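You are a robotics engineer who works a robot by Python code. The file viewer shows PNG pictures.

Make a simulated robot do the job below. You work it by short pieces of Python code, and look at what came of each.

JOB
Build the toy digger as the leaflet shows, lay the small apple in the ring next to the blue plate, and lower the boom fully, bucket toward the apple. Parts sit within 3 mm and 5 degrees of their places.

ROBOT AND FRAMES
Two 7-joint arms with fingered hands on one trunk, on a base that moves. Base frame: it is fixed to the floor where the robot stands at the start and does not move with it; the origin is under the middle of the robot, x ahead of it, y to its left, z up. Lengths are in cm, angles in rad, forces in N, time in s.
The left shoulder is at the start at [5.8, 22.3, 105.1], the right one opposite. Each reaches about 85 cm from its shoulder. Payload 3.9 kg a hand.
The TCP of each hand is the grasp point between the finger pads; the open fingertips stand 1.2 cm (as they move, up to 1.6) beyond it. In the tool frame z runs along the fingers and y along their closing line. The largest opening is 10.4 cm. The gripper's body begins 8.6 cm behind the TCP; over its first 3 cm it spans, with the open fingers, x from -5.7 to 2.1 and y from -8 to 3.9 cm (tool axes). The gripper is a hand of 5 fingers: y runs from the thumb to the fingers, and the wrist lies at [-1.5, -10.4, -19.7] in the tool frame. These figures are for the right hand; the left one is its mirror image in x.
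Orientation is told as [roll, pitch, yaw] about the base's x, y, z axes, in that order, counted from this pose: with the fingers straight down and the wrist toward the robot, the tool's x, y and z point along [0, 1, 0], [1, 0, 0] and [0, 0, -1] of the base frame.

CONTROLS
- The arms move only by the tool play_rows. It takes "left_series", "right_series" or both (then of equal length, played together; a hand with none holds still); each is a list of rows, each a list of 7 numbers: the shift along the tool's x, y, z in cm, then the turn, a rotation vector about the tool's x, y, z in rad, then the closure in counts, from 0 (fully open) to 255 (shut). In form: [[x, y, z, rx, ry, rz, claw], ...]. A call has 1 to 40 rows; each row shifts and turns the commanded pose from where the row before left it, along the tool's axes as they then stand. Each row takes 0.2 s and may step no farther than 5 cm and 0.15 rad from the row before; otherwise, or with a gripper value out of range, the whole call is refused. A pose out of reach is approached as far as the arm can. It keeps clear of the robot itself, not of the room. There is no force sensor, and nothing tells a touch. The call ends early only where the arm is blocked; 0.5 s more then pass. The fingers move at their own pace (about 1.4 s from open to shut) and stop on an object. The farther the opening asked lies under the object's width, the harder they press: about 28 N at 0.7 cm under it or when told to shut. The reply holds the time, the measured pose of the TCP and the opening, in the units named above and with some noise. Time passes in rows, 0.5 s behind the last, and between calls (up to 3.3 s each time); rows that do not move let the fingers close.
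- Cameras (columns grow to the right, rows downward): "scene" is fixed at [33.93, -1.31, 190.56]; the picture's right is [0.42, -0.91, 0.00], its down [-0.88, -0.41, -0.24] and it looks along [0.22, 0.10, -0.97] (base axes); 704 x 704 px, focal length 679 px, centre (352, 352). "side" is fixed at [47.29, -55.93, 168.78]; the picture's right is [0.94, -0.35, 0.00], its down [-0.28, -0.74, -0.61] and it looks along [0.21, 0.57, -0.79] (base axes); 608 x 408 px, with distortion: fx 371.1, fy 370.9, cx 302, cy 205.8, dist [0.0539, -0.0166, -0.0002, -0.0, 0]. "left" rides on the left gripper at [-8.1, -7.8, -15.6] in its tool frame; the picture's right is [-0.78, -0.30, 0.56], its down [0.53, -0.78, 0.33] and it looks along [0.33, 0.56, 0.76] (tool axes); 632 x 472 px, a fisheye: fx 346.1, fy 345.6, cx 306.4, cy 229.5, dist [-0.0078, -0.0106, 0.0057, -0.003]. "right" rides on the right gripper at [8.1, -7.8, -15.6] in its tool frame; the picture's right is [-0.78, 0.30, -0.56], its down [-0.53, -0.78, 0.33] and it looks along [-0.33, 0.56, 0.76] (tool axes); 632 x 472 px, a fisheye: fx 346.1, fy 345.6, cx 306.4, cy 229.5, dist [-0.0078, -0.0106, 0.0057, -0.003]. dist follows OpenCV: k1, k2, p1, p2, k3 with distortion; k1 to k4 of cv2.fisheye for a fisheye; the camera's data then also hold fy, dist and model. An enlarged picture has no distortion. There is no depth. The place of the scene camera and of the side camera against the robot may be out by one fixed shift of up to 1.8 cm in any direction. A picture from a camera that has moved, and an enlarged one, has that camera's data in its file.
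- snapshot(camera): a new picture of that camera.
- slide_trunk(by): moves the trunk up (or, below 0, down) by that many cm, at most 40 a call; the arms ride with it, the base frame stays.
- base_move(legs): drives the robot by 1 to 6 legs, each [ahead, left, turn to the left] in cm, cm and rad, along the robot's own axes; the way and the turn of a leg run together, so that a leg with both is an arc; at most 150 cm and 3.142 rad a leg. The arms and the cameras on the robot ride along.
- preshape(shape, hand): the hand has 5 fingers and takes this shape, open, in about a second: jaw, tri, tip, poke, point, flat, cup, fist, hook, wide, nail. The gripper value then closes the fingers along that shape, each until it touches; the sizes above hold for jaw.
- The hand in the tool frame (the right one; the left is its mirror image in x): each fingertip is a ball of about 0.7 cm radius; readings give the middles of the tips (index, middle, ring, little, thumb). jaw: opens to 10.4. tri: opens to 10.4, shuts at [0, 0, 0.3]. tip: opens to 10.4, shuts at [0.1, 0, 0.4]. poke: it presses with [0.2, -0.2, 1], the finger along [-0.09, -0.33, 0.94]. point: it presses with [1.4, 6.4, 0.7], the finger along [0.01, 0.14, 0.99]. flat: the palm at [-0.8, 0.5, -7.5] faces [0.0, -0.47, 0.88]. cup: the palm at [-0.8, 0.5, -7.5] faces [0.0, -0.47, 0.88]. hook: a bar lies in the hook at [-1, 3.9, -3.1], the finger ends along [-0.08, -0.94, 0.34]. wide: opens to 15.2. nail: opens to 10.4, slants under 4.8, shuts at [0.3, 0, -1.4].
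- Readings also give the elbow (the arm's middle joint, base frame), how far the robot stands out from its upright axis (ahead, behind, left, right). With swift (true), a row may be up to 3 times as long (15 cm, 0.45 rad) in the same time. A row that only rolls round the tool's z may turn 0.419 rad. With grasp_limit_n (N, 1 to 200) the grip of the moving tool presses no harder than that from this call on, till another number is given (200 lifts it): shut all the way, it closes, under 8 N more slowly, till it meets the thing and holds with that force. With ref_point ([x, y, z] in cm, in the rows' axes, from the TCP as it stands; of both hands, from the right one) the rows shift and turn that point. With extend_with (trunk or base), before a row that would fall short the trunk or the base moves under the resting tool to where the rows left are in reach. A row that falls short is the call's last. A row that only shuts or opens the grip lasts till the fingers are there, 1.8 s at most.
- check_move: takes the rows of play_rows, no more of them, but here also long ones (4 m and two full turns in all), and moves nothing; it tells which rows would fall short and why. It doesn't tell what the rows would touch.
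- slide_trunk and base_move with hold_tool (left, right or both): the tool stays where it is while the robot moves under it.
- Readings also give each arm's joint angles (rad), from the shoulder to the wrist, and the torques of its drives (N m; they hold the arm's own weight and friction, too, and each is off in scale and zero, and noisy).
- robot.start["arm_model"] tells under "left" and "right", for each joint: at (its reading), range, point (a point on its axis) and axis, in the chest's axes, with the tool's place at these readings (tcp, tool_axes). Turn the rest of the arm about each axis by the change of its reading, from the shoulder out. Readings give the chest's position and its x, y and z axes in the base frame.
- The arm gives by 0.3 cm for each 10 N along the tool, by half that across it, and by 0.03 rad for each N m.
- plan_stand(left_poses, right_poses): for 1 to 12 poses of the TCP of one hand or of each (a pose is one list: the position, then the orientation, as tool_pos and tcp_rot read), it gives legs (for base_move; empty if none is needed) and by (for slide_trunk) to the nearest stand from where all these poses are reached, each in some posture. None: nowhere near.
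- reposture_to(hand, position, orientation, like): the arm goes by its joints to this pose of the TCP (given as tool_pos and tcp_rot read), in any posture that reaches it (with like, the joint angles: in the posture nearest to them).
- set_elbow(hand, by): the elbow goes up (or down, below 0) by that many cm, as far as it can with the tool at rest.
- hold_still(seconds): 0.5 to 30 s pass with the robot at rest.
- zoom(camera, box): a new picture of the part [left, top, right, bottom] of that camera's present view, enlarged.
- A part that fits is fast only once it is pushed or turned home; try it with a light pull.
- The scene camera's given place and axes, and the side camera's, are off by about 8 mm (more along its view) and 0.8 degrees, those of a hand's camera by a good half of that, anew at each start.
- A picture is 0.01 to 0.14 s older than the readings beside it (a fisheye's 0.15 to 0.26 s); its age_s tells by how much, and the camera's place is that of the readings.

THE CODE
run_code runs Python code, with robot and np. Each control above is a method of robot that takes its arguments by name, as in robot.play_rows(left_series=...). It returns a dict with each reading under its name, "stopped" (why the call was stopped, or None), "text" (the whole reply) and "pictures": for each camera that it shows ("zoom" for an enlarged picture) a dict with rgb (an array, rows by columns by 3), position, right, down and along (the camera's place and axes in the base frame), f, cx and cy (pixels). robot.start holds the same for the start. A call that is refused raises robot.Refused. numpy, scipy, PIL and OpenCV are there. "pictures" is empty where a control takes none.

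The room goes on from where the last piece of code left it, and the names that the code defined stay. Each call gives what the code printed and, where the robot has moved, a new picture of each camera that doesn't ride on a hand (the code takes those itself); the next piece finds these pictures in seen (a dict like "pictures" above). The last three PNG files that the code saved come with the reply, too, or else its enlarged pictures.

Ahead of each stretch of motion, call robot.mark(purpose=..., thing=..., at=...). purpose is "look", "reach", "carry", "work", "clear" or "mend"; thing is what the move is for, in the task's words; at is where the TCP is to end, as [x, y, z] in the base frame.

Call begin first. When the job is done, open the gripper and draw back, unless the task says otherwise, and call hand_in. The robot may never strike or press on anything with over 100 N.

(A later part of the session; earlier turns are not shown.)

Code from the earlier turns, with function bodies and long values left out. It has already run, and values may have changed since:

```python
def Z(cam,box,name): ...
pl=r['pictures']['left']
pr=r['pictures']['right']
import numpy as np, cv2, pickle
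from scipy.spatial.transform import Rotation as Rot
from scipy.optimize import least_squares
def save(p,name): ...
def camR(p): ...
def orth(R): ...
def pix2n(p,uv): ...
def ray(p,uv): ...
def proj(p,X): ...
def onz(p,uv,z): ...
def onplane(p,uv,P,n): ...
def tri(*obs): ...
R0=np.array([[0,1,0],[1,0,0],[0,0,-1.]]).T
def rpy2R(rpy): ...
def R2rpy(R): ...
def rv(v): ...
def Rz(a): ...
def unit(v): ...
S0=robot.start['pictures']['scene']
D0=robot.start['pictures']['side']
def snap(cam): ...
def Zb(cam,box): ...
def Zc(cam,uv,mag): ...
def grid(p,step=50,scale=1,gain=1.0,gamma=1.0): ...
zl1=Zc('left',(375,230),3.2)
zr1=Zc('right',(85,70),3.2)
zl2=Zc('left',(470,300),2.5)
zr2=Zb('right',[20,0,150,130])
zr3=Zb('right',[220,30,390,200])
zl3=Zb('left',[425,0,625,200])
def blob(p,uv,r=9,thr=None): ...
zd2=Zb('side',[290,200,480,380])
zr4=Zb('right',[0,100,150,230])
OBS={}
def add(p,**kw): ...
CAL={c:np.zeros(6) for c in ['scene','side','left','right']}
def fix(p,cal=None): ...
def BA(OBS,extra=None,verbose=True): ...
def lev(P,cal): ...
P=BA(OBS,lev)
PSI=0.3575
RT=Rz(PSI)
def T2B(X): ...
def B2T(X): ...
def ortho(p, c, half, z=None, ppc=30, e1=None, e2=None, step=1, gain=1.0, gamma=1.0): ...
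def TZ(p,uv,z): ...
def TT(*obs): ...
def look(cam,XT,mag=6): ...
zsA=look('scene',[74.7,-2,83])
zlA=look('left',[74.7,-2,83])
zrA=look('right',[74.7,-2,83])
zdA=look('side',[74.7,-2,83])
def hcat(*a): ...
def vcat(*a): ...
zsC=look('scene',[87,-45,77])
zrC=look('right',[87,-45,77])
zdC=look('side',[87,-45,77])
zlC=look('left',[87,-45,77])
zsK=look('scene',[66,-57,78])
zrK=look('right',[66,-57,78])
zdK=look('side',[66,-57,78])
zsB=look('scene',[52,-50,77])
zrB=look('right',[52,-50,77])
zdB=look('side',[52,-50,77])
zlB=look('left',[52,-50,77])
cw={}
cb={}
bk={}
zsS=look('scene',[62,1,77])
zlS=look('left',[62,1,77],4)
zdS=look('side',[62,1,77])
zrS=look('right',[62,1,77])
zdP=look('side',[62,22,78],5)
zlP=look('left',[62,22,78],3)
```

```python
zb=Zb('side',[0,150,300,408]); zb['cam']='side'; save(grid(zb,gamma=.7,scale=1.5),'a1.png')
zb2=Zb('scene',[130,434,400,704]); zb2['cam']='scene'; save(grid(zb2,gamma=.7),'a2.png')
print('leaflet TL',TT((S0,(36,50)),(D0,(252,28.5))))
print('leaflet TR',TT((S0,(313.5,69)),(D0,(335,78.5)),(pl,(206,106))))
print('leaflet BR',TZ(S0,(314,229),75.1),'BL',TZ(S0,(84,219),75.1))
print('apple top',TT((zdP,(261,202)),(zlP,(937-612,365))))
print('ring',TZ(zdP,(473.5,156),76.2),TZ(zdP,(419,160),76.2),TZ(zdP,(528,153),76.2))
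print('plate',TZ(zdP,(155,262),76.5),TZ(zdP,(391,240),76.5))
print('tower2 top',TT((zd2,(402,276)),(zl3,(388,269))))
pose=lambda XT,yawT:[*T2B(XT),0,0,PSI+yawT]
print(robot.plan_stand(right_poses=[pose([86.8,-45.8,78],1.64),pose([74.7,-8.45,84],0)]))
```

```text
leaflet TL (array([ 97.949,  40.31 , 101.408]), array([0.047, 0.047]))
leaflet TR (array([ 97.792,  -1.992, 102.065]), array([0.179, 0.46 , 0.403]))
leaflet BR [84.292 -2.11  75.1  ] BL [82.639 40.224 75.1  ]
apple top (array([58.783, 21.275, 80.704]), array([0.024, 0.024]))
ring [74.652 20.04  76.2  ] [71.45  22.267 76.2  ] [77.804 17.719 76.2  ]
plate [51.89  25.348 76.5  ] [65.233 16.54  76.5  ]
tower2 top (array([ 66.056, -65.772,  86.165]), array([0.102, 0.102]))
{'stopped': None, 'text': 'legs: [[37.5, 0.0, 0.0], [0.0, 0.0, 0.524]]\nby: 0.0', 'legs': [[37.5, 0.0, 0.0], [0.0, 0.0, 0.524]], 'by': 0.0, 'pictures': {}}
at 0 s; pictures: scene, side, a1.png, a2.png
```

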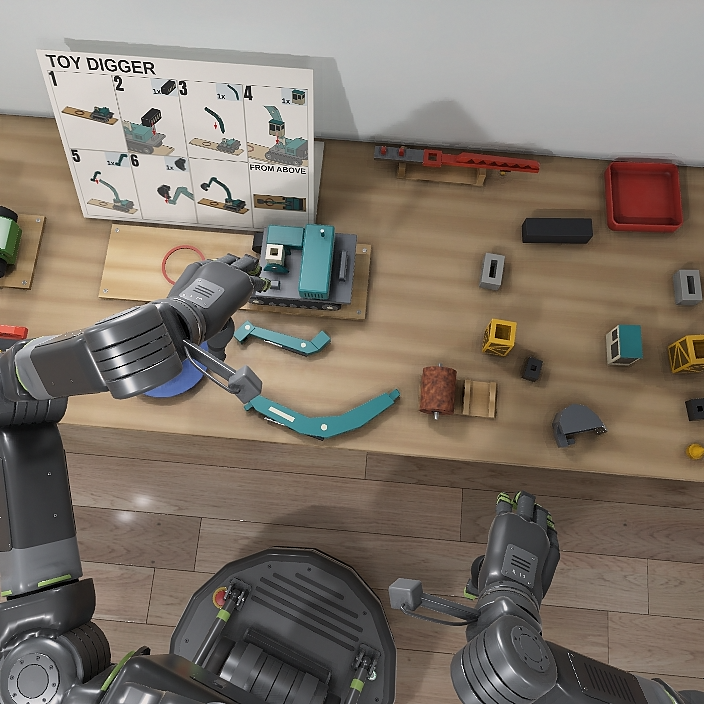

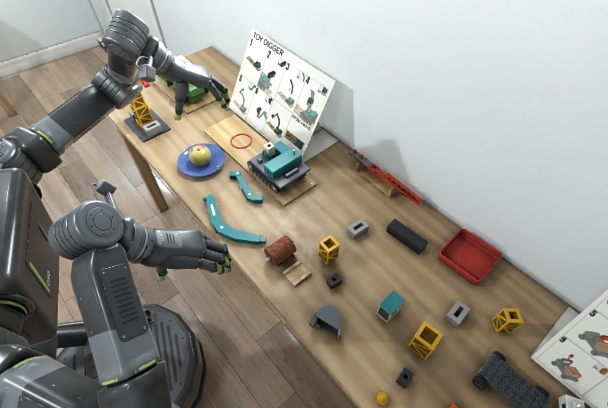

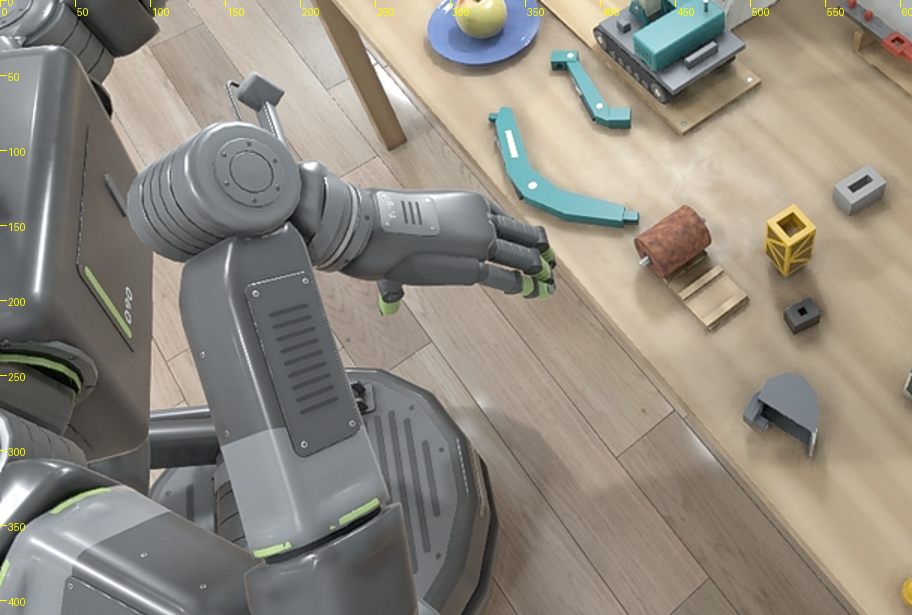

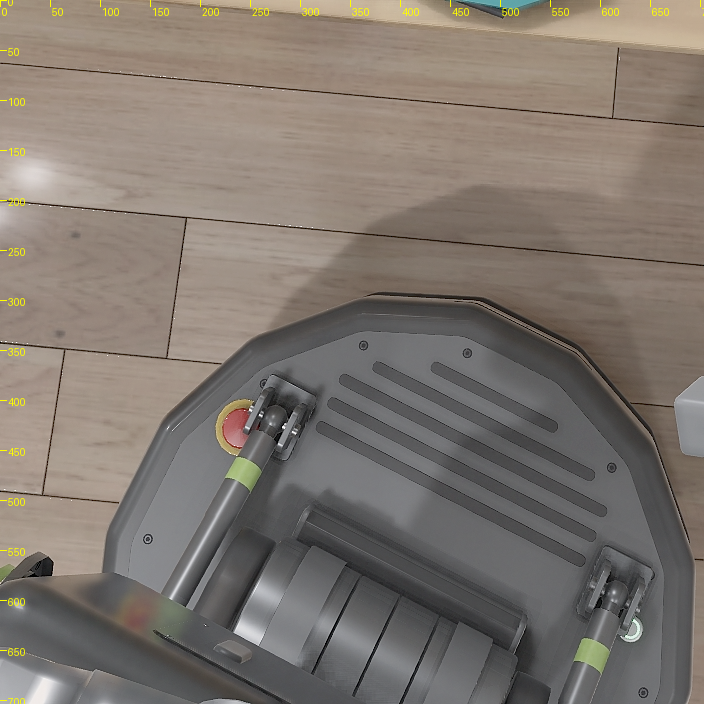

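```python
lib5=r'''
AM=robot.start['arm_model']
ARM={h:dict(at=np.array(AM[h]['at']),rng=np.array(AM[h]['range']),pt=np.array(AM[h]['point']),ax=np.array([unit(a) for a in AM[h]['axis']]),tcp=np.array(AM[h]['tcp']),R=orth(np.array(AM[h]['tool_axes']).T)) for h in AM}
def _rot(ax,a):
    K=np.array([[0,-ax[2],ax[1]],[ax[2],0,-ax[0]],[-ax[1],ax[0],0]]); return np.eye(3)+np.sin(a)*K+(1-np.cos(a))*K@K
def fk(h,q,full=False):
    A=ARM[h]; R=np.eye(3); t=np.zeros(3); pts=[]; axs=[]
    for i in range(7):
        pts.append(R@A['pt'][i]+t); axs.append(R@A['ax'][i])
        Ri=_rot(A['ax'][i],q[i]-A['at'][i]); t=t+R@(A['pt'][i]-Ri@A['pt'][i]); R=R@Ri
    p=R@A['tcp']+t; Rt=R@A['R']
    return (p,Rt,np.array(pts),np.array(axs)) if full else (p,Rt)
def logR(R): return Rot.from_matrix(R).as_rotvec()
def ik(h,p,R,q0,it=60,center=0.3):
    A=ARM[h]; q=np.array(q0,float); lo,hi=A['rng'].T; mid=(lo+hi)/2; hw=(hi-lo)/2
    for k in range(it):
        pp,RR,pts,axs=fk(h,q,True)
        e=np.r_[(p-pp)/30,logR(R@RR.T)]
        J=np.vstack([np.cross(axs,pp-pts).T/30,axs.T])
        Jp=J.T@np.linalg.inv(J@J.T+1e-4*np.eye(6))
        s=(q-mid)/hw; g=-s**5/hw
        dq=Jp@e+center*(np.eye(7)-Jp@J)@g*(k<it-5)
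        n=np.abs(dq).max()
        if n>0.3: dq*=0.3/n
        q=np.clip(q+dq,lo,hi)
        if n<2e-3: break
    pp,RR=fk(h,q); err=np.linalg.norm(p-pp)+30*np.linalg.norm(logR(R@RR.T))
    return q,err,np.minimum(q-lo,hi-q)
def chestT(a,b,head=0.,z=105.72,pitch=0.169,cx=2.16):
    Rb=Rz(head); return np.array([a,b,0])+Rb@[cx,0,z], Rb@rv([0,pitch,0])
SEED={'right':[[0.5,0.5,-0.5,1.6,-1,1,-1],[1.0,0.8,-0.9,1.8,-1.7,1.5,-1.8],[0.5,0.5,-0.5,1.6,0,0,0],[0.5,0.6,-0.5,1.6,1.5,-1.2,1.2]]}
SEED['left']=[[0.5,0.5,-0.5,1.6,1,-1,1],[1.0,0.8,-0.9,1.8,1.2,-1.5,0.9],[0.5,0.5,-0.5,1.6,0,0,0],[0.5,0.6,-0.5,1.6,-1.5,1.2,-1.2]]
def ikT(h,XT,R,ch,q0=None):
    c,Rc=ch; p=Rc.T@(np.array(XT)-c); Rr=Rc.T@R; best=None
    for s in ([q0] if q0 is not None else SEED[h]):
        q,e,m=ik(h,p,Rr,s); sc=e*10-m.min()
        if best is None or sc<best[0]-0.02: best=(sc,q,e,m)
    _,q,e,m=best; el=c+Rc@fk(h,q,True)[2][3]
    return q,e,m.min(),el
def frame(z,y):
    z=unit(z); y=np.array(y,float); y=unit(y-z*(y@z)); return np.array([np.cross(y,z),y,z]).T
def down(yaw,tilt=0.):
    # tool straight down, y along yaw (table frame); tilt turns it about the tool's y
    return Rz(yaw)@R0@rv([0,tilt,0])
'''
open('lib5.py','w').write(lib5); exec(lib5)
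d=np.radians
def rep(name,h,X,R,ch):
    q,e,m,el=ikT(h,X,R,ch); print('%-10s %-5s err %.2f margin %.2f'%(name,h,e,m),q.round(2),'elbow',el.round(0))
def g(gam,s=1): return frame([0,s*np.cos(d(gam)),-np.sin(d(gam))],[1,0,0])
keys=[('cwplace','right',[74.7,-8.45,83],down(0)),('boompick','left',[48.8,-1.5,76.7],down(d(-21))),
('boomins','right',[74.7,4.2,93],g(25)),('cabpick','right',[65.8,-57,80.6],down(d(-2.5),d(20))),
('cabplace','right',[70.4,2.65,87],down(d(-90),d(20))),('stickpick','right',[62.2,1,76.6],down(d(-12))),
('stickpl90','left',[74.7,17,106],g(90,-1)),('stickpl60','left',[74.7,17,106],g(60,-1)),('support','right',[74.7,10,101],g(40)),
('bkpick','right',[52,-49,79],down(0)),('bkpl','left',[74.7,27.5,98.5],g(80,-1)),('apple','left',[58.5,21.3,78.5],down(0)),
('applepl','left',[74.7,20,79],frame([.7,0,-.7],[0,-1,0]))]
print(down(0,d(20)))
for ch in [chestT(12,-8),chestT(14,-8,z=117,pitch=0.08)]:
    print('--')
    for k in keys: rep(*k,ch)
for a,b in [(27,-20),(24,-25),(27,-10)]:
    rep('cwpick','right',[86.8,-45.8,77],down(d(94)),chestT(a,b))
```

```text
[[ 0.     1.     0.   ]
 [ 0.94   0.     0.342]
 [ 0.342  0.    -0.94 ]]
--
cwplace    right err 0.00 margin 0.65 [ 1.81  0.25 -1.75  1.41 -2.11  1.2  -1.83] elbow [ 50. -36. 107.]
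boompick   left  err 0.00 margin 0.08 [ 1.13  0.68 -1.34  2.43  0.52 -1.59  1.2 ] elbow [40. 33. 90.]
boomins    right err 0.00 margin 0.62 [ 1.35  0.32 -1.15  1.48 -2.24  0.6  -1.57] elbow [ 47. -39.  94.]
cabpick    right err 0.00 margin 1.03 [ 0.73  1.28 -0.48  1.39  1.65 -0.98  0.02] elbow [ 25. -61.  97.]
cabplace   right err 9.99 margin 0.00 [ 1.75 -0.4  -1.62  0.55  1.01 -1.96  2.63] elbow [ 47. -16. 105.]
stickpick  right err 0.00 margin 0.38 [ 1.58  0.   -1.67  1.57  0.78 -1.63  1.81] elbow [ 50. -28. 100.]
stickpl90  left  err 0.00 margin 0.50 [ 2.01  0.74 -1.34  1.39  1.31 -1.5   0.64] elbow [ 42.  35. 113.]
stickpl60  left  err 0.00 margin 0.65 [ 1.71  0.85 -0.94  1.37  1.5  -1.36  0.66] elbow [ 41.  38. 106.]
support    right err 0.00 margin 0.53 [ 1.81  0.13 -1.43  1.29 -2.    0.79 -1.51] elbow [ 51. -33. 108.]
bkpick     right err 0.00 margin 0.30 [ 0.48  1.83 -0.72  2.22 -2.17  0.61 -2.23] elbow [ 17. -62. 112.]
bkpl       left  err 0.00 margin 0.63 [ 1.65  0.96 -1.01  1.37  1.33 -1.37  0.41] elbow [ 38.  40. 104.]
apple      left  err 0.00 margin 0.31 [ 0.76  1.18 -0.69  2.21  0.78 -1.28  0.89] elbow [27. 44. 95.]
applepl    left  err 0.00 margin 0.97 [ 0.88  0.9  -0.63  1.54  1.56 -0.88 -1.64] elbow [33. 39. 90.]
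--
cwplace    right err 0.00 margin 0.63 [ 1.15  0.23 -1.29  1.4   0.49 -1.34  1.14] elbow [ 49. -36. 102.]
boompick   left  err 0.00 margin 0.24 [ 0.36  0.59 -1.05  2.27  0.08 -1.41  0.84] elbow [29. 31. 90.]
boomins    right err 0.00 margin 0.60 [ 0.84  0.2  -0.87  1.44  0.78 -0.59  1.21] elbow [ 43. -35.  94.]
cabpick    right err 0.00 margin 1.18 [ 0.4   1.19 -0.45  1.31  1.69 -0.76 -0.14] elbow [ 26. -60. 105.]
cabplace   right err 9.36 margin 0.00 [ 1.34 -0.4  -1.46  0.59  0.62 -1.92  2.7 ] elbow [ 48. -16. 108.]
stickpick  right err 0.00 margin 0.36 [ 0.94 -0.02 -1.41  1.47  0.2  -1.65  1.56] elbow [ 45. -28.  96.]
stickpl90  left  err 0.00 margin 0.68 [ 1.79  0.88 -1.49  1.66 -1.92  1.3  -2.32] elbow [ 42.  38. 120.]
stickpl60  left  err 0.00 margin 0.81 [ 1.25  0.95 -0.81  1.6   1.39 -1.19  0.69] elbow [ 39.  40. 110.]
support    right err 0.00 margin 0.53 [ 1.46  0.17 -1.44  1.41 -2.33  0.73 -1.37] elbow [ 52. -34. 111.]
bkpick     right err 0.00 margin 0.40 [-0.44  0.92  0.3   2.11  0.75 -0.98  0.31] elbow [ 12. -57.  99.]
bkpl       left  err 0.00 margin 0.82 [ 1.18  1.04 -0.87  1.55  1.22 -1.19  0.46] elbow [ 37.  42. 110.]
apple      left  err 0.00 margin 0.41 [ 0.27  1.05 -0.6   2.11  0.47 -1.09  0.88] elbow [ 25.  42. 100.]
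applepl    left  err 0.00 margin 1.09 [ 0.59  0.83 -0.65  1.43  1.63 -0.71 -1.89] elbow [33. 38. 98.]
cwpick     right err 0.00 margin 0.71 [ 1.68  0.67 -1.78  0.91 -0.79  1.3   1.57] elbow [ 60. -61. 103.]
cwpick     right err 0.00 margin 0.69 [ 1.67  0.49 -1.78  0.72 -0.77  1.31  1.57] elbow [ 60. -61. 103.]
cwpick     right err 0.00 margin 0.49 [ 1.64  0.67 -1.75  0.58 -0.78  1.52  1.32] elbow [ 60. -51. 102.]
at 0 s; pictures: none, as the robot has not moved
```

```python
lib6=r'''
ST={'r':robot.start}
GRIP={'left':0,'right':0}
def upd(r,show=True):
    if 'left_tool_pos' in r: ST['r']=r
    if r.get('stopped'): print('STOPPED:',r['stopped'])
    if show: status()
    return r
def cur(h):
    r=ST['r']; return B2T(r[h+'_tool_pos']), RT.T@rpy2R(r[h+'_tcp_rot'])
def curq(h): return np.array(ST['r'][h+'_joint angles'])
def chest():
    r=ST['r']; return B2T(r['chest position']), RT.T@orth(np.array(r['chest axes']).T)
def basepose():
    x,y,t=ST['r']['robot x, y, heading']; p=B2T([x,y,0]); return np.array([p[0],p[1],t-PSI])
def status():
    r=ST['r']; print('t',r['time'],'base',basepose(),'chest',chest()[0])
    for h in ('left','right'):
        p,R=cur(h); print(' ',h,p,'y',R[:,1],'z',R[:,2],'open',r[h+'_opening'],'q',curq(h).round(2))
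def mark(purpose,thing,at): robot.mark(purpose=purpose,thing=thing,at=[float(v) for v in T2B(at)])
def slerp(Ra,Rb,s): return Ra@rv(s*logR(Ra.T@Rb))
def path(start,wps,n=None,v=3.5,w=0.12,smooth=1,ease=True):
    # wps: (p,R[,grip]); a polyline in pose space, corners rounded, eased at both ends
    P=[start]+list(wps); L=[0]
    for A,B in zip(P[:-1],P[1:]):
        k=B[3] if len(B)>3 else 1.0
        L.append(L[-1]+k*max(np.linalg.norm(np.array(B[0])-A[0])/v,np.linalg.norm(logR(A[1].T@B[1]))/w,1e-3))
    L=np.array(L); N=n or int(np.ceil(L[-1]))+(2 if ease else 0)
    wts=np.ones(N)
    if ease and N>=4: wts[[0,-1]]=0.35; wts[[1,-2]]=0.75
    s=np.cumsum(wts)/wts.sum()*L[-1]
    def at(t):
        t=min(max(t,0),L[-1]); i=min(np.searchsorted(L,t,side='right')-1,len(P)-2); f=(t-L[i])/(L[i+1]-L[i])
        return np.array(P[i][0])*(1-f)+np.array(P[i+1][0])*f, slerp(P[i][1],P[i+1][1],f), P[i][2]*(1-f)+P[i+1][2]*f
    out=[]
    for t in s:
        hw=min(smooth,t,L[-1]-t); p0,Rm,gr=at(t)
        if hw>1e-6:
            S=[at(t+u) for u in np.linspace(-hw,hw,7)]
            p0=np.mean([x[0] for x in S],0); Rm=Rm@rv(np.mean([logR(Rm.T@x[1]) for x in S],0))
        out.append((p0,Rm,gr))
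    return out
def torows(start,poses):
    rows=[]; p,R=start[0],start[1]
    for q,S,gr in poses:
        rows.append([*(R.T@(q-p)),*logR(R.T@S),int(round(gr))]); p,R=q,S
    return [[float(x) for x in r[:6]]+[r[6]] for r in rows]
def norm_wps(h,wps):
    out=[]; gr=GRIP[h]; R=cur(h)[1]
    for w in wps:
        if len(w)>1 and w[1] is not None: R=w[1]
        if len(w)>2 and w[2] is not None: gr=w[2]
        out.append((np.array(w[0],float),R,gr)+tuple(w[3:]))
    return out
def plan(left=None,right=None,n=None,**kw):
    W={h:norm_wps(h,w) for h,w in (('left',left),('right',right)) if w}
    S={h:(*cur(h),GRIP[h]) for h in W}
    N=n or max(len(path(S[h],W[h],**kw)) for h in W)
    return {h:(S[h],path(S[h],W[h],n=N,**kw)) for h in W}
def simulate(pl_,ch=None):
    for h,(s,poses) in pl_.items():
        q=curq(h); mm=9; ee=0
        for p,R,_ in poses:
            q,e,m,el=ikT(h,p,R,ch or chest(),q); mm=min(mm,m); ee=max(ee,e)
        print('sim',h,len(poses),'rows err %.2f margin %.2f'%(ee,mm),q.round(2),'elbow',el.round(0))
def check(pl_):
    kw={h+'_series':torows(s,p) for h,(s,p) in pl_.items()}
    print(robot.check_move(**kw)['text'])
def run(pl_,show=True,**opt):
    kw={h+'_series':torows(s,p) for h,(s,p) in pl_.items()}
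    r=robot.play_rows(**kw,**opt)
    for h,(s,p) in pl_.items(): GRIP[h]=int(round(p[-1][2]))
    upd(r,show)
    if show:
        for h,(s,p) in pl_.items():
            c,R=cur(h); print('  miss',h,c-p[-1][0],logR(R@p[-1][1].T))
    return r
def go(left=None,right=None,opt={},**kw): return run(plan(left,right,**kw),**opt)
def grip(h,val,limit=None,rows=1):
    kw={h+'_series':[[0,0,0,0,0,0,int(val)]]*rows}
    if limit: kw['grasp_limit_n']=limit
    r=robot.play_rows(**kw); GRIP[h]=int(val); upd(r,False); print('grip',h,'open',r[h+'_opening'],np.array(r[h+'_fingertips']).tolist()); return r
def leg(a,b,head):
    p=basepose(); th=head-p[2]; dv=(Rz(p[2]).T@[a-p[0],b-p[1],0])[:2]
    V=np.eye(2) if abs(th)<1e-4 else np.array([[np.sin(th),-(1-np.cos(th))],[1-np.cos(th),np.sin(th)]])/th
    u=np.linalg.solve(V,dv); return [float(u[0]),float(u[1]),float(th)]
def repost(h,XT,R,like):
    return upd(robot.reposture_to(hand=h,position=[float(v) for v in T2B(XT)],orientation=[float(v) for v in R2rpy(RT@R)],like=[float(v) for v in like]))
'''
open('lib6.py','w').write(lib6); exec(lib6)
status()
for i in range(3): print(snap('right')['position'],snap('right')['along'])
c,Rc=chest()
for h in ('left','right'):
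    p,R=fk(h,curq(h)); print(h,c+Rc@p-cur(h)[0],logR(Rc@R@cur(h)[1].T))
SEED['right']=[[1.0,0.6,-1.0,1.6,1.3,-1.2,0.5]]; SEED['left']=[[1.0,0.8,-0.9,1.8,1.2,-1.3,0.6]]
A=(26,-21,0.0)
for z in (77,92):
    qA,e,m,el=ikT('right',[86.8,-45.8,z],down(d(94)),chestT(*A)); print(qA,e,m,el)
for s in np.linspace(0,1,11):
    q=curq('right')*(1-s)+qA*s; p,R,pts,_=fk('right',q,True); print(round(s,1),c+Rc@p,(Rc@R)[:,2],'wrist',c+Rc@pts[5],'cam',c+Rc@(p+R@[8.1,-7.8,-15.6]))
```

```text
t 0.0 base [ 0.005  0.126 -0.359] chest [  2.02   -0.765 105.72 ]
  left [ 55.018   2.143 110.01 ] y [ 0.936 -0.351 -0.003] z [-0.002  0.002 -1.   ] open 10.36 q [ 1.81  0.7  -0.79  1.8   1.2  -2.01  0.85]
  right [ 31.231 -30.444 104.77 ] y [ 0.936 -0.351 -0.002] z [-0.002  0.002 -1.   ] open 10.35 q [ 1.84  0.81 -0.88  2.26 -1.7   2.01 -1.85]
[ 32.22  -9.45 120.31] [ 0.555 -0.336 -0.761]
[ 32.22  -9.45 120.31] [ 0.555 -0.336 -0.761]
[ 32.22  -9.45 120.31] [ 0.555 -0.336 -0.761]
left [-0.125  0.005  0.249] [-0.002 -0.002  0.002]
right [0.016 0.021 0.079] [-0.003 -0.002  0.002]
[ 1.401  0.582 -1.079  0.842  1.805 -1.525 -1.462] 0.00026930057530939153 0.4817180171709319 [ 58.954 -59.851  96.642]
[ 1.71   0.612 -1.217  0.862  1.971 -1.674 -1.31 ] 5.895615419534488e-07 0.3331045621811992 [ 59.81  -60.587 105.036]
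0.0 [ 31.247 -30.422 104.849] [ 0.    -0.001 -1.   ] wrist [ 20.926 -28.166 124.563] cam [ 26.759 -20.095 120.438]
0.1 [ 31.003 -20.762 105.887] [-0.207  0.447 -0.87 ] wrist [ 24.786 -30.065 125.253] cam [ 28.315 -19.886 124.908]
0.2 [ 30.761 -13.536 113.324] [-0.379  0.808 -0.45 ] wrist [ 28.569 -32.238 125.394] cam [ 31.818 -23.051 130.002]
0.3 [ 34.043 -12.362 124.778] [-0.367  0.917  0.158] wrist [ 32.185 -34.65  125.002] cam [ 37.326 -29.466 132.932]
0.4 [ 41.97  -18.604 134.639] [-0.118  0.7    0.704] wrist [ 35.548 -37.263 124.11 ] cam [ 43.357 -37.531 131.535]
0.5 [ 52.391 -30.27  137.396] [0.273 0.235 0.933] wrist [ 38.578 -40.038 122.765] cam [ 47.788 -44.815 125.689]
0.6 [ 61.241 -42.776 130.972] [ 0.623 -0.275  0.732] wrist [ 41.207 -42.936 121.03 ] cam [ 49.169 -49.283 117.493]
0.7 [ 65.064 -51.285 117.936] [ 0.769 -0.607  0.201] wrist [ 43.376 -45.918 118.975] cam [ 47.529 -50.394 110.092]
0.8 [ 62.902 -53.272 103.932] [ 0.657 -0.631 -0.411] wrist [ 45.041 -48.943 116.68 ] cam [ 44.18  -49.37  105.943]
0.9 [ 56.391 -49.766  94.456] [ 0.359 -0.377 -0.854] wrist [ 46.172 -51.971 114.229] cam [ 40.763 -48.471 105.586]
1.0 [ 48.271 -44.516  91.988] [-0.  0. -1.] wrist [ 46.753 -54.96  111.708] cam [ 38.294 -49.699 107.589]
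at 0 s; pictures: none, as the robot has not moved
```

```python
cA,RA=chestT(*A); c,Rc=chest()
Xg=np.array([86.8,-45.8,93]); Rg=down(d(94))
qA,e,m,el=ikT('right',Xg,Rg,(cA,RA))
Xn=c+Rc@(RA.T@(Xg-cA)); Rn=Rc@RA.T@Rg
mark('reach','counterweight',[86.8,-45.8,77.5])
try:
    r=repost('right',Xn,Rn,qA); print(r['text'])
except robot.Refused as ex: print('refused',ex)
```

```text
t 6.3 base [ 0.005  0.126 -0.359] chest [  1.932  -0.743 105.62 ]
  left [ 55.031   2.149 109.99 ] y [ 0.936 -0.351 -0.003] z [-0.002  0.002 -1.   ] open 10.36 q [ 1.81  0.7  -0.79  1.8   1.2  -2.01  0.85]
  right [ 48.165 -44.466  93.09 ] y [0.285 0.958 0.002] z [-0.002  0.003 -1.   ] open 10.36 q [ 1.69  0.6  -1.1   0.86  1.89 -1.73 -1.28]
time: 6.3
left_tool_pos: [50.8, 21.27, 109.99]
left_tcp_rot: [0.001, 0.003, -0.001]
left_opening: 10.36
left_shape: jaw
left_fingertips: [[-0.58, 5.82, 0.26], [1.08, 5.95, 0.42], [2.79, 6.03, -0.03], [4.32, 5.65, -1.9], [0.01, -5.89, 0.1]]
left_joint angles: [1.808, 0.696, -0.791, 1.801, 1.197, -2.012, 0.846]
left_joint torques: [15.64, -1.77, 7.52, 0.19, -0.65, 0.51, -0.15]
left_elbow: [31.97, 42.18, 108.27]
right_tool_pos: [60.68, -24.8, 93.09]
right_tcp_rot: [0.003, -0.002, 1.639]
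right_opening: 10.36
right_shape: jaw
right_fingertips: [[0.55, 5.82, 0.24], [-1.09, 5.85, 0.46], [-2.76, 5.86, 0.02], [-4.22, 5.67, -1.92], [0.0, -5.95, 0.21]]
right_joint angles: [1.688, 0.595, -1.103, 0.862, 1.892, -1.73, -1.279]
right_joint torques: [17.68, 0.03, 5.91, 2.37, 0.77, 0.53, 0.0]
right_elbow: [33.81, -39.27, 104.62]
trunk travel left (down, up): [-17.5, 21.6]
robot x, y, heading: [-0.04, 0.12, -0.002]
stands out: [67.9, 42.3, 50.2, 46.6]
chest position: [2.07, -0.02, 105.62]
chest axes: [[0.9856, 0.0, -0.1688], [0.0, 1.0, 0.0001], [0.1688, -0.0001, 0.9856]]
at 6 s; pictures: scene, side
```

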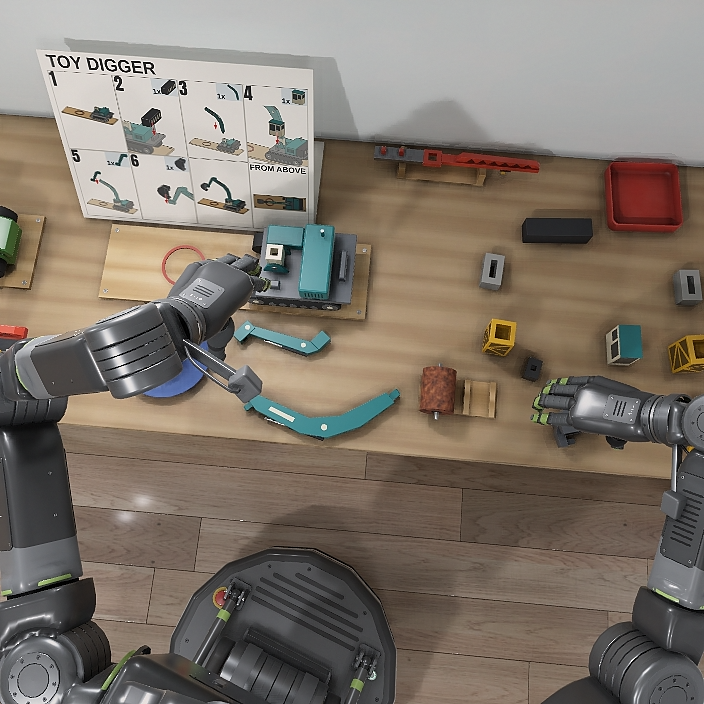

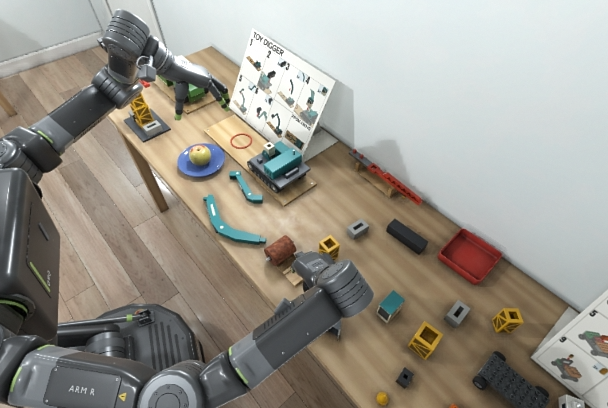

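```python
lib7=r'''
def patch(p,c,half,e1,e2,ppc=60):
    n=int(2*half*ppc); xs=(np.arange(n)+.5)/ppc-half
    X=np.array(c,float)+xs[None,:,None]*np.array(e1,float)+xs[:,None,None]*np.array(e2,float)
    uv=proj(fix(p),T2B(X.reshape(-1,3))).reshape(n,n,2).astype(np.float32)
    return cv2.remap(p['rgb'].astype(np.uint8),uv[...,0],uv[...,1],cv2.INTER_CUBIC),X
def findblob(p,c,rad,e1=(0,-1,0),e2=(-1,0,0),mode='red',half=1.3):
    im,X=patch(p,c,half,e1,e2); f=im.astype(np.float32)
    s=f[...,0] if mode=='red' else (f[...,2]+1)/(f[...,0]+f[...,2]+2)*255
    n=s.shape[0]; k=int(rad*1.5*60); yy,xx=np.mgrid[-k:k+1,-k:k+1]; rr=np.hypot(xx,yy)/60
    T=(np.clip((rad-rr)/0.05+.5,0,1)).astype(np.float32)
    m=cv2.matchTemplate(s,T,cv2.TM_CCOEFF_NORMED); _,sc,_,loc=cv2.minMaxLoc(m)
    Xc=X[loc[1]+k,loc[0]+k]
    im=im.copy(); cv2.circle(im,(loc[0]+k,loc[1]+k),int(rad*60),(255,0,0),1)
    return proj(fix(p),T2B(Xc)),sc,Xc,im
BL={'d1':(0.4,'red','h'),'d2':(0.4,'red','h'),'db':(0.5,'red','h'),'hl':(0.41,'red','v'),'hr':(0.41,'red','v'),'scf':(0.35,'blue','h'),'scn':(0.35,'blue','h'),'slf':(0.35,'blue','h'),'sln':(0.35,'blue','h')}
def harvest(cam,names,minsc=0.8,store=True):
    ims=[]
    for k in names:
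        c=B2T(P[k]); rad,mode,o=BL[k]; z=look(cam,c)
        uv0=proj(fix(z),P[k]); H,W=z['rgb'].shape[:2]
        if not(10<uv0[0]<W-10 and 10<uv0[1]<H-10): print(k,'out'); continue
        uv,sc,Xc,im=findblob(z,c,rad,e2=(-1,0,0) if o=='h' else (0,0,-1),mode=mode)
        print(cam,k,'score %.2f'%sc,'off',Xc-c); ims.append(im)
        if sc>minsc and store: z2={a:b for a,b in z.items() if a!='rgb'}; z2['sig']=max(1.0,z['f']/1200); z2['view']=(cam,ST['r']['time']); OBS.setdefault(k,[]).append((z2,tuple(uv)))
    return hcat(*ims) if ims else None
def show(p,pts=None,lines=None,gamma=1.0,col=(255,0,0),scale=1):
    a=grid(p,gamma=gamma,scale=scale).copy(); q=fix(p)
    tr=lambda X:(proj(q,T2B(X))+.5)*scale-.5
    if pts is not None:
        for X in pts:
            u=tr(X)
            if np.all(np.abs(u)<1e4): cv2.circle(a,(int(u[0]*16),int(u[1]*16)),3*16,col,1,cv2.LINE_AA,4)
    if lines is not None:
        for A_,B_ in lines:
            u=tr(np.linspace(A_,B_,6))
            if np.all(np.abs(u)<1e4): cv2.polylines(a,[(u*16).astype(np.int32)],False,col,1,cv2.LINE_AA,4)
    return a
'''
open('lib7.py','w').write(lib7); exec(lib7)
P['slf']=T2B([80.5,33.6,76.06]); P['sln']=T2B([68.85,33.6,76.06])
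p=snap('right'); p['cam']='right'; save(show(p,[B2T(v) for v in P.values()],scale=1.5),'a1.png')
i1=harvest('right',['d1','d2','db','hl','hr','scf','scn','sln','slf'])
i2=harvest('scene',['slf','sln']); i3=harvest('side',['slf','sln']); i4=harvest('left',['sln'])
save(vcat(i1,hcat(i2,i3,i4)),'a2.png')
zr5=look('right',[72,-40,80],3); save(show(zr5,[B2T(v) for v in P.values()]+[v[0] for v in cw.values()],gamma=.7,scale=2),'a3.png')
```

```text
right d1 score 0.44 off [ 0.692 -0.408  0.   ]
right d2 score 0.35 off [-0.292  0.692  0.   ]
right db score 0.58 off [-0.425  0.542  0.   ]
right hl score 0.38 off [ 0.     0.425 -0.108]
right hr score 0.36 off [ 0.     0.258 -0.208]
right scf score 0.43 off [-0.775  0.425  0.   ]
right scn score 0.51 off [-0.225  0.775  0.   ]
right sln score 0.44 off [-0.308  0.775  0.   ]
right slf score 0.44 off [ 0.308 -0.392  0.   ]
scene slf score 0.92 off [ 0.042 -0.192  0.   ]
scene sln score 0.93 off [ 0.008 -0.175  0.   ]
side slf score 0.93 off [-0.025 -0.475  0.   ]
side sln score 0.94 off [-0.042 -0.408  0.   ]
left sln score 0.96 off [ 0.025 -0.192  0.   ]
at 6 s; pictures: a1.png, a2.png, a3.png
```

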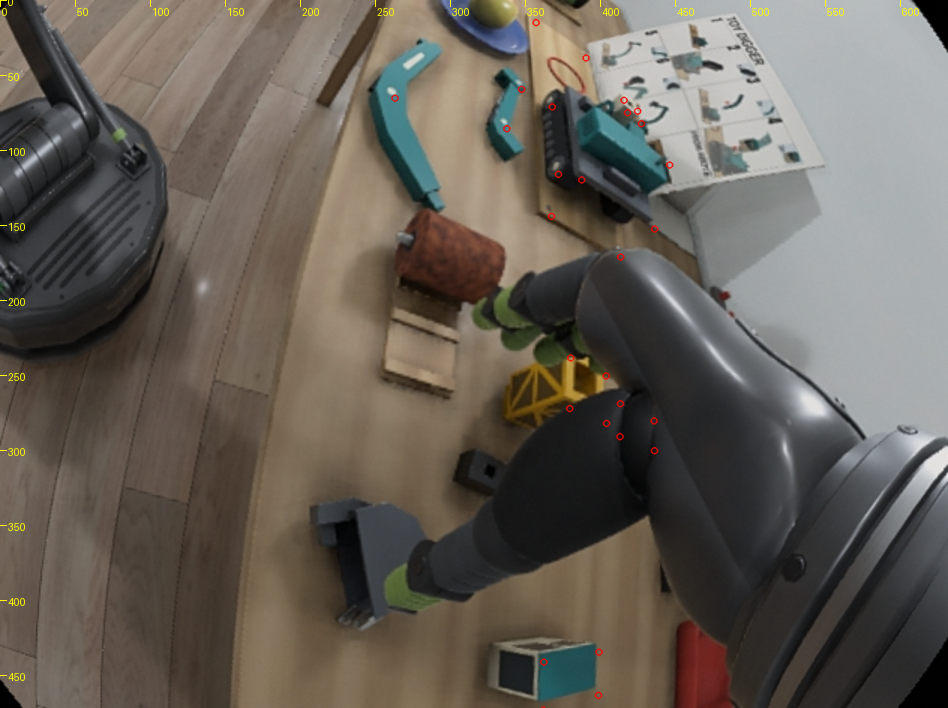

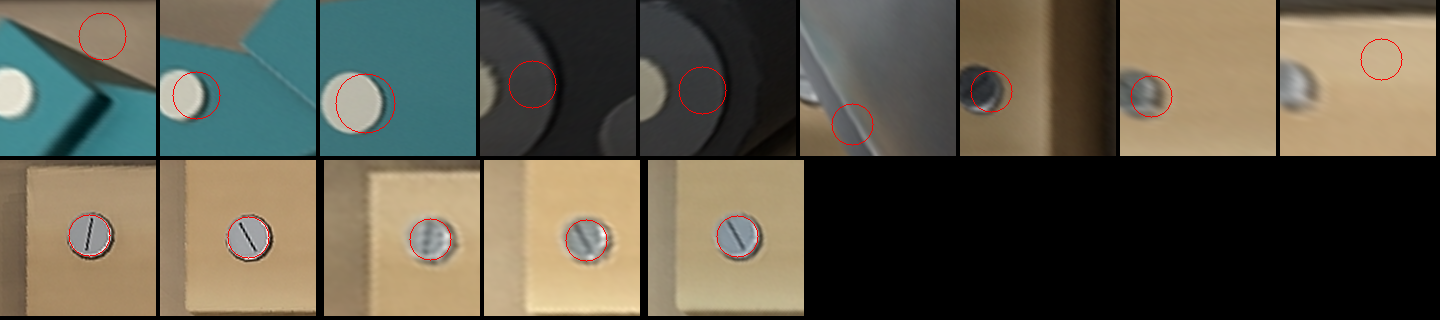

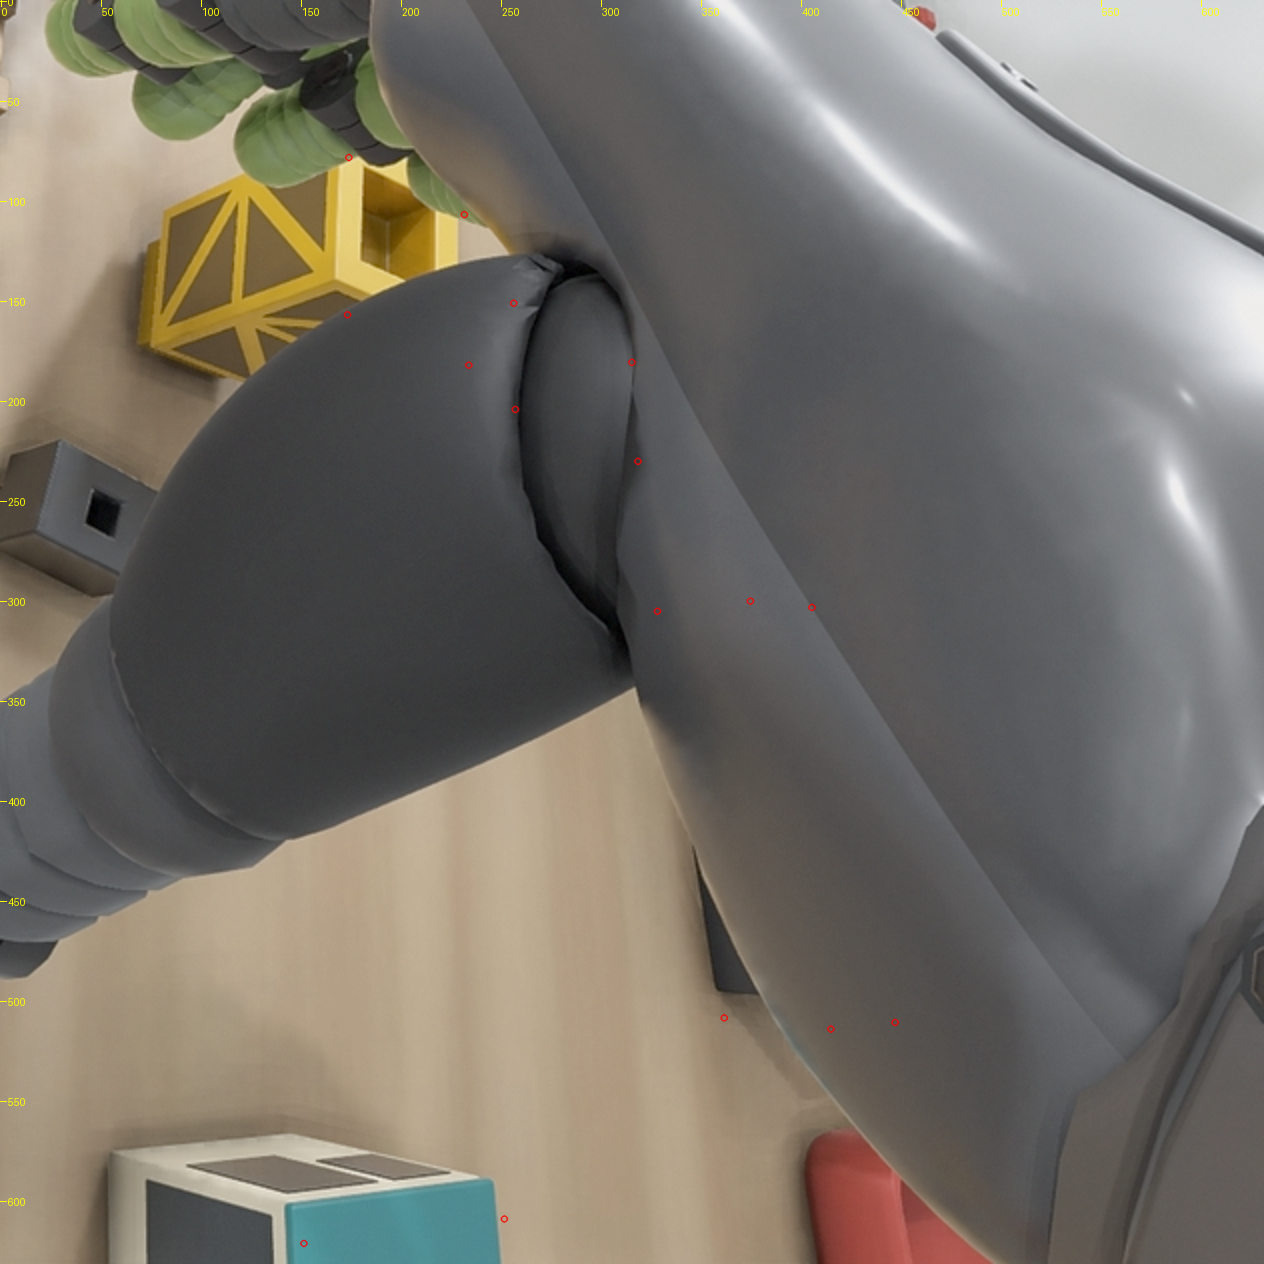

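```python
lib8=r'''
VOFF={}
def fix(p,cal=None,voff=None):
    cal=cal or CAL; voff=VOFF if voff is None else voff
    c=cal[p['cam']]+voff.get(p.get('view'),0); R=p.get('_R')
    if R is None: R=p['_R']=orth(camR(p))
    q={k:p[k] for k in ('f','fy','cx','cy','dist','model') if k in p}
    q['position']=np.array(p['position'])+R@c[:3]; R2=R@rv(c[3:])
    q['right'],q['down'],q['along']=R2.T; return q
_look=look
def look(cam,XT,mag=6):
    z=_look(cam,XT,mag)
    if cam in('left','right'): z['view']=(cam,ST['r']['time'])
    return z
def add(p,sig=None,**kw):
    z2={a:b for a,b in p.items() if a!='rgb'}; z2['sig']=sig or max(1.0,p['f']/1500)
    for k,uv in kw.items(): OBS.setdefault(k,[]).append((z2,tuple(uv)))
def harvest(cam,names,minsc=0.8,store=True,half=1.3,quiet=False):
    ims=[]
    for k in names:
        c=B2T(P[k]); rad,mode,o=BL[k]
        z=look(cam,c)
        uv0=proj(fix(z),P[k]); H,W=z['rgb'].shape[:2]
        if not(10<uv0[0]<W-10 and 10<uv0[1]<H-10): continue
        uv,sc,Xc,im=findblob(z,c,rad,e2=(-1,0,0) if o=='h' else (0,0,-1),mode=mode,half=half)
        if not quiet or sc>minsc: print(cam,k,'score %.2f'%sc,'off',Xc-c)
        ims.append(im)
        if sc>minsc and store: add(z,**{k:uv})
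    return hcat(*ims) if ims else None
FIXED={}
GROUPS=[('scf','scn','slf','sln'),('hl','hr'),('pnr','pfr'),('sfl','sfr','snr','snl'),('yfl','yfr','ynr','ynl'),('cfl','cfr','cnr','cnl'),('gfl','gfr','gnr','gnl')]
def BA(verbose=True):
    global P
    names=[k for k in OBS if len(OBS[k])>1 or k in FIXED]; cams=['scene','side','left','right']
    views=sorted({p['view'] for k in names for p,_ in OBS[k] if p.get('view') and p['cam'] in('left','right')})
    X0=np.array([FIXED[k][0] if k in FIXED else tri(*[(fix(p),uv) for p,uv in OBS[k]])[0] for k in names])
    Rs=orth(camR(S0)); Rd=orth(camR(D0)); nv=len(views); o=27+6*nv
    rows=[(i,p,uv) for i,k in enumerate(names) for p,uv in OBS[k]]
    idx=np.array([r[0] for r in rows]); ci=np.array([cams.index(r[1]['cam']) for r in rows])
    vi=np.array([views.index(r[1]['view']) if r[1].get('view') in views else nv for r in rows])
    Pp=np.array([r[1]['position'] for r in rows]); Rr=np.array([orth(camR(r[1])) for r in rows])
    N=np.array([pix2n(r[1],r[2])[0] for r in rows])
    Wt=np.array([r[1]['f']/r[1].get('sig',1.0)/(1 if r[1].get('model') else n[2]) for r,n in zip(rows,N)]); Wt=np.minimum(Wt,2000)
    E1=np.cross(N,[0,1,0]); E1/=np.linalg.norm(E1,axis=1)[:,None]; E2=np.cross(N,E1)
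    def res(x):
        cal=x[:24].reshape(4,6); sh=x[24:27]; V=np.vstack([x[27:o].reshape(-1,6),np.zeros(6)]); X=x[o:].reshape(-1,3)
        c=cal[ci]+V[vi]; y=np.einsum('nij,ni->nj',Rr,X[idx]-Pp)-c[:,:3]; y=Rot.from_rotvec(-c[:,3:]).apply(y); y/=np.linalg.norm(y,axis=1)[:,None]
        r=[(np.c_[(y*E1).sum(1),(y*E2).sum(1)]*Wt[:,None]).ravel()]
        r+=[(cal[0,:3]-Rs.T@sh)/[.5,.5,.9],(cal[1,:3]-Rd.T@sh)/[.5,.5,.9],sh/0.8,cal[0,3:]/0.009,cal[1,3:]/0.009]
        for j in (2,3): r+=[cal[j,:3]/0.3,cal[j,3:]/0.006]
        r+=[(V[:-1,:3]/0.05).ravel(),(V[:-1,3:]/0.002).ravel()]
        D=dict(zip(names,X))
        for g_ in GROUPS:
            z=np.array([D[k][2] for k in g_ if k in D]); r+=[(z-z.mean())/0.02]
        for k,(Xf,s) in FIXED.items():
            if k in D: r+=[(D[k]-Xf)/s]
        return np.concatenate(r)
    x0=np.r_[np.concatenate([CAL[c] for c in cams]),0,0,0,np.zeros(6*nv),X0.ravel()]
    s=least_squares(res,x0,loss='soft_l1',f_scale=2.0,x_scale='jac')
    for i,c in enumerate(cams): CAL[c]=s.x[6*i:6*i+6].copy()
    for i,v in enumerate(views): VOFF[v]=s.x[27+6*i:33+6*i].copy()
    P.update(zip(names,s.x[o:].reshape(-1,3)))
    if verbose:
        print('cost',s.cost,'shift',s.x[24:27])
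        for c in cams: print(c,CAL[c][:3],CAL[c][3:]*1000)
        for v in views: print(v,VOFF[v][:3],VOFF[v][3:]*1000)
        e=res(s.x)[:2*len(rows)].reshape(-1,2)
        for r_,ee in zip(rows,e):
            if np.linalg.norm(ee)>2.5: print('  big',names[r_[0]],r_[1]['cam'],r_[1].get('view'),ee)
        C=np.linalg.inv(s.jac.T@s.jac); j=o+3*names.index('hl'); print('sd of hl',np.sqrt(np.diag(C)[j:j+3]))
'''
open('lib8.py','w').write(lib8); exec(lib8)
for k in OBS:
    for p,uv in OBS[k]:
        if p['cam'] in('left','right') and 'view' not in p: p['view']=(p['cam'],0.0)
for p in (zl1,zl2,zl3,zr1,zr2,zr3,zr4,zlA,zrA,zrC,zlC,zrK,zrB,zlB,zlS,zrS,zlP,pl,pr): p['view']=(p['cam'],0.0)
i1=harvest('right',['d1','d2','db','hl','hr','scn','sln','slf'],half=2.5,minsc=0.75)
save(i1,'a1.png')
zr6=look('right',[66,-57,80],4); save(show(zr6,gamma=.7),'a2.png')
zr7=look('right',[52,-50,78],4); zr8=look('right',[74.7,-2,83],4); save(hcat(show(zr7,gamma=.6),show(zr8,gamma=.7)),'a3.png')
```

```text
right d1 score 0.98 off [-0.242  1.175  0.   ]
right d2 score 0.99 off [-0.275  0.992  0.   ]
right db score 0.99 off [-0.408  0.775  0.   ]
right hl score 0.73 off [ 0.     1.592 -0.142]
right hr score 0.72 off [ 0.     1.408 -0.125]
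right scn score 0.94 off [-0.208  0.992  0.   ]
right sln score 0.91 off [-0.275  1.058  0.   ]
right slf score 0.87 off [-0.092  1.192  0.   ]
at 6 s; pictures: a2.png, a3.png
```

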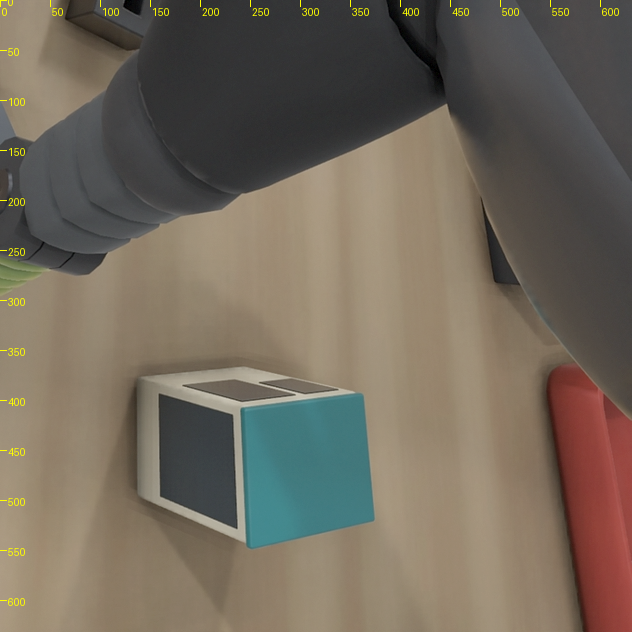

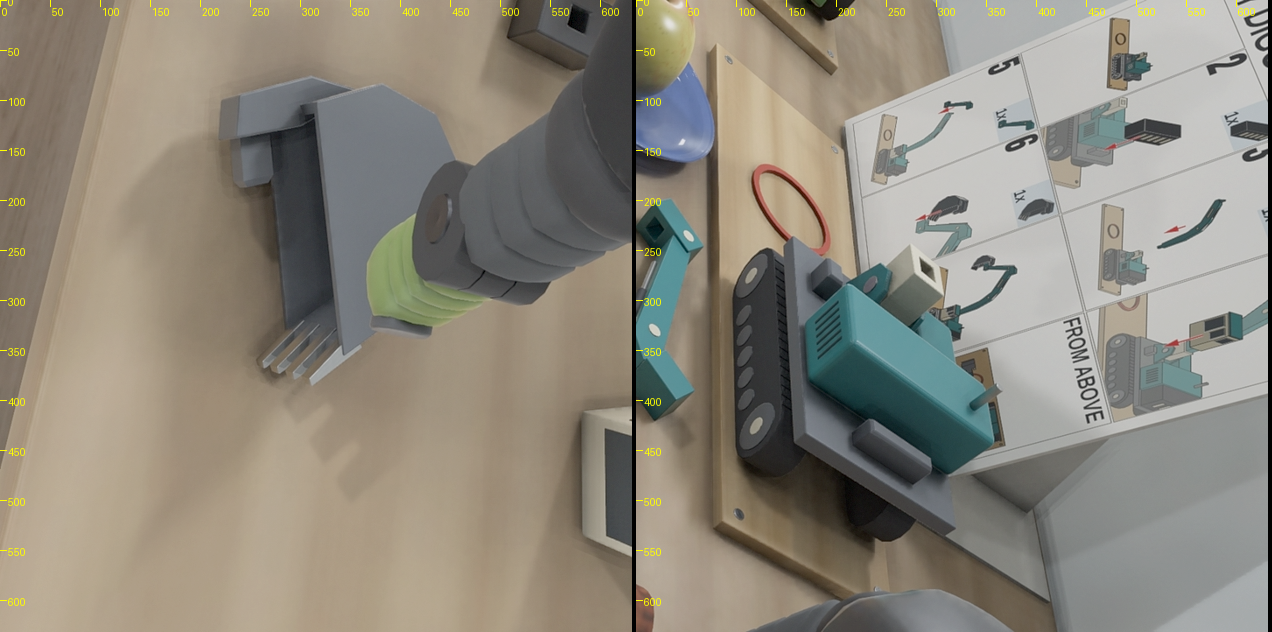

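```python
add(zr6,cnl=(241,407),cfl=(363,393),cfr=(375,520),cnr=(248,548))
add(zr7,kA=(314,101),kB=(382,85),kG=(343,354))
add(zsB,kA=(258,410),kB=(232,329),kG=(501,361)); add(zdB,kA=(214,159),kB=(237,110),kG=(358,243)); add(zrB,kA=(268,327),kB=(247,247))
add(zr8,exh=(361,387),hl=(115,275),hr=(120,426),pfr=(320,528),sfr=(308,304),snl=(275,245))
add(zsC,wfl=(193,282),wfr=(587,286),wnr=(595,390),wnl=(199,385),wbl=(172,432),wbr=(557,437))
add(zrC,wfl=(241,245),wfr=(464,362),wnr=(469,418),wnl=(243,303),wbl=(205,361),wbr=(427,466))
add(zdC,wfl=(244,111),wfr=(445,251),wnr=(405,292),wnl=(204,151),wbl=(192,188),wbr=(388,329))
add(zsK,cbl=(260,462)); add(zrK,cbl=(222,420)); add(zdK,cbl=(218,239)); add(zr6,cbl=(138,378))
GROUPS+= [('wfl','wfr','wnr','wnl'),('wbl','wbr','cbl')]
BA()
for k,v in P.items(): print(k,B2T(v))
def tips(h):
    p,R=cur(h); return p+np.array(ST['r'][h+'_fingertips'])@R.T
def showtips(z,h,gamma=.8):
    a=grid(z,gamma=gamma).copy(); q=fix(z)
    for X in tips(h):
        dv=unit(T2B(X)-q['position']); e1=unit(np.cross(dv,[0,0,1])); e2=np.cross(dv,e1); t=np.linspace(0,6.3,40)
        u=proj(q,T2B(X)+0.7*(np.cos(t)[:,None]*e1+np.sin(t)[:,None]*e2)); cv2.polylines(a,[(u*16).astype(np.int32)],False,(255,0,0),1,cv2.LINE_AA,4)
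    return a
save(vcat(hcat(showtips(look('right',tips('right')[1],5),'right'),showtips(look('right',tips('right')[4],5),'right')),hcat(showtips(look('left',tips('left')[1],5),'left'),showtips(look('left',tips('left')[4],5),'left'))),'a1.png')
save(vcat(hcat(showtips(look('scene',cur('right')[0],6),'right'),showtips(look('scene',tips('left')[1],6),'left')),hcat(showtips(look('side',cur('left')[0],6),'left'))),'a2.png')
```

```text
cost 56.21746607331861 shift [ 0.109 -0.829 -0.782]
scene [ 0.863 -0.113  1.155] [ 8.588 -5.161 -4.143]
side [ 0.127  1.822 -0.314] [3.58  4.252 2.237]
left [ 0.176 -0.106 -0.821] [-8.445  8.48  -2.834]
right [-0.399  0.202 -0.052] [-1.896 -1.899  3.642]
('left', 0.0) [-0.003 -0.008 -0.012] [-0.212  0.066  0.157]
('left', 6.3) [ 0.008  0.005 -0.002] [-0.561  0.714 -0.467]
('right', 0.0) [-0.021 -0.     0.003] [ 0.023 -0.386 -0.211]
('right', 6.3) [ 0.012  0.005 -0.004] [-0.231  0.176  0.605]
  big sfr right ('right', 6.3) [0.453 4.937]
  big yfl left ('left', 0.0) [-0.093  2.867]
sd of hl [0.191 0.283 0.398]
exh [78.052 -4.681 87.191]
scf [ 79.79  -11.647  76.447]
scn [ 68.195 -11.591  76.448]
d1 [63.494  7.287 77.542]
d2 [61.205 -2.591 77.381]
hl [67.946  6.287 78.329]
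hr [67.924 -6.561 78.328]
pnr [ 67.714 -10.123  81.977]
pfr [ 80.171 -10.162  81.983]
sfl [75.375  4.08  86.319]
sfr [75.466  1.566 86.306]
snr [72.867  1.607 86.314]
snl [72.823  4.128 86.317]
db [47.442 -7.477 77.349]
yfl [ 66.48  -33.438  83.746]
yfr [ 66.252 -37.373  83.745]
ynr [ 62.305 -37.067  83.747]
ynl [ 62.534 -33.078  83.752]
cfl [ 67.939 -54.675  81.656]
cfr [ 68.16  -58.213  81.66 ]
cnr [ 62.544 -58.462  81.65 ]
cnl [ 62.327 -54.869  81.647]
gfl [ 80.294 -32.962  78.363]
gfr [ 80.017 -36.184  78.361]
gnr [ 74.472 -35.681  78.363]
gnl [ 74.803 -32.322  78.366]
slf [79.901 33.249 76.447]
sln [68.287 33.289 76.446]
kA [ 49.282 -46.334  79.893]
kB [ 51.359 -45.588  80.01 ]
kG [ 51.123 -52.733  80.057]
wfl [ 87.249 -39.641  78.981]
wfr [ 88.091 -51.148  78.983]
wnr [ 84.791 -51.358  78.983]
wnl [ 83.975 -39.891  78.981]
wbl [ 83.946 -39.882  75.701]
wbr [ 84.788 -51.365  75.704]
cbl [ 62.622 -54.939  75.705]
at 6 s; pictures: a1.png, a2.png
```

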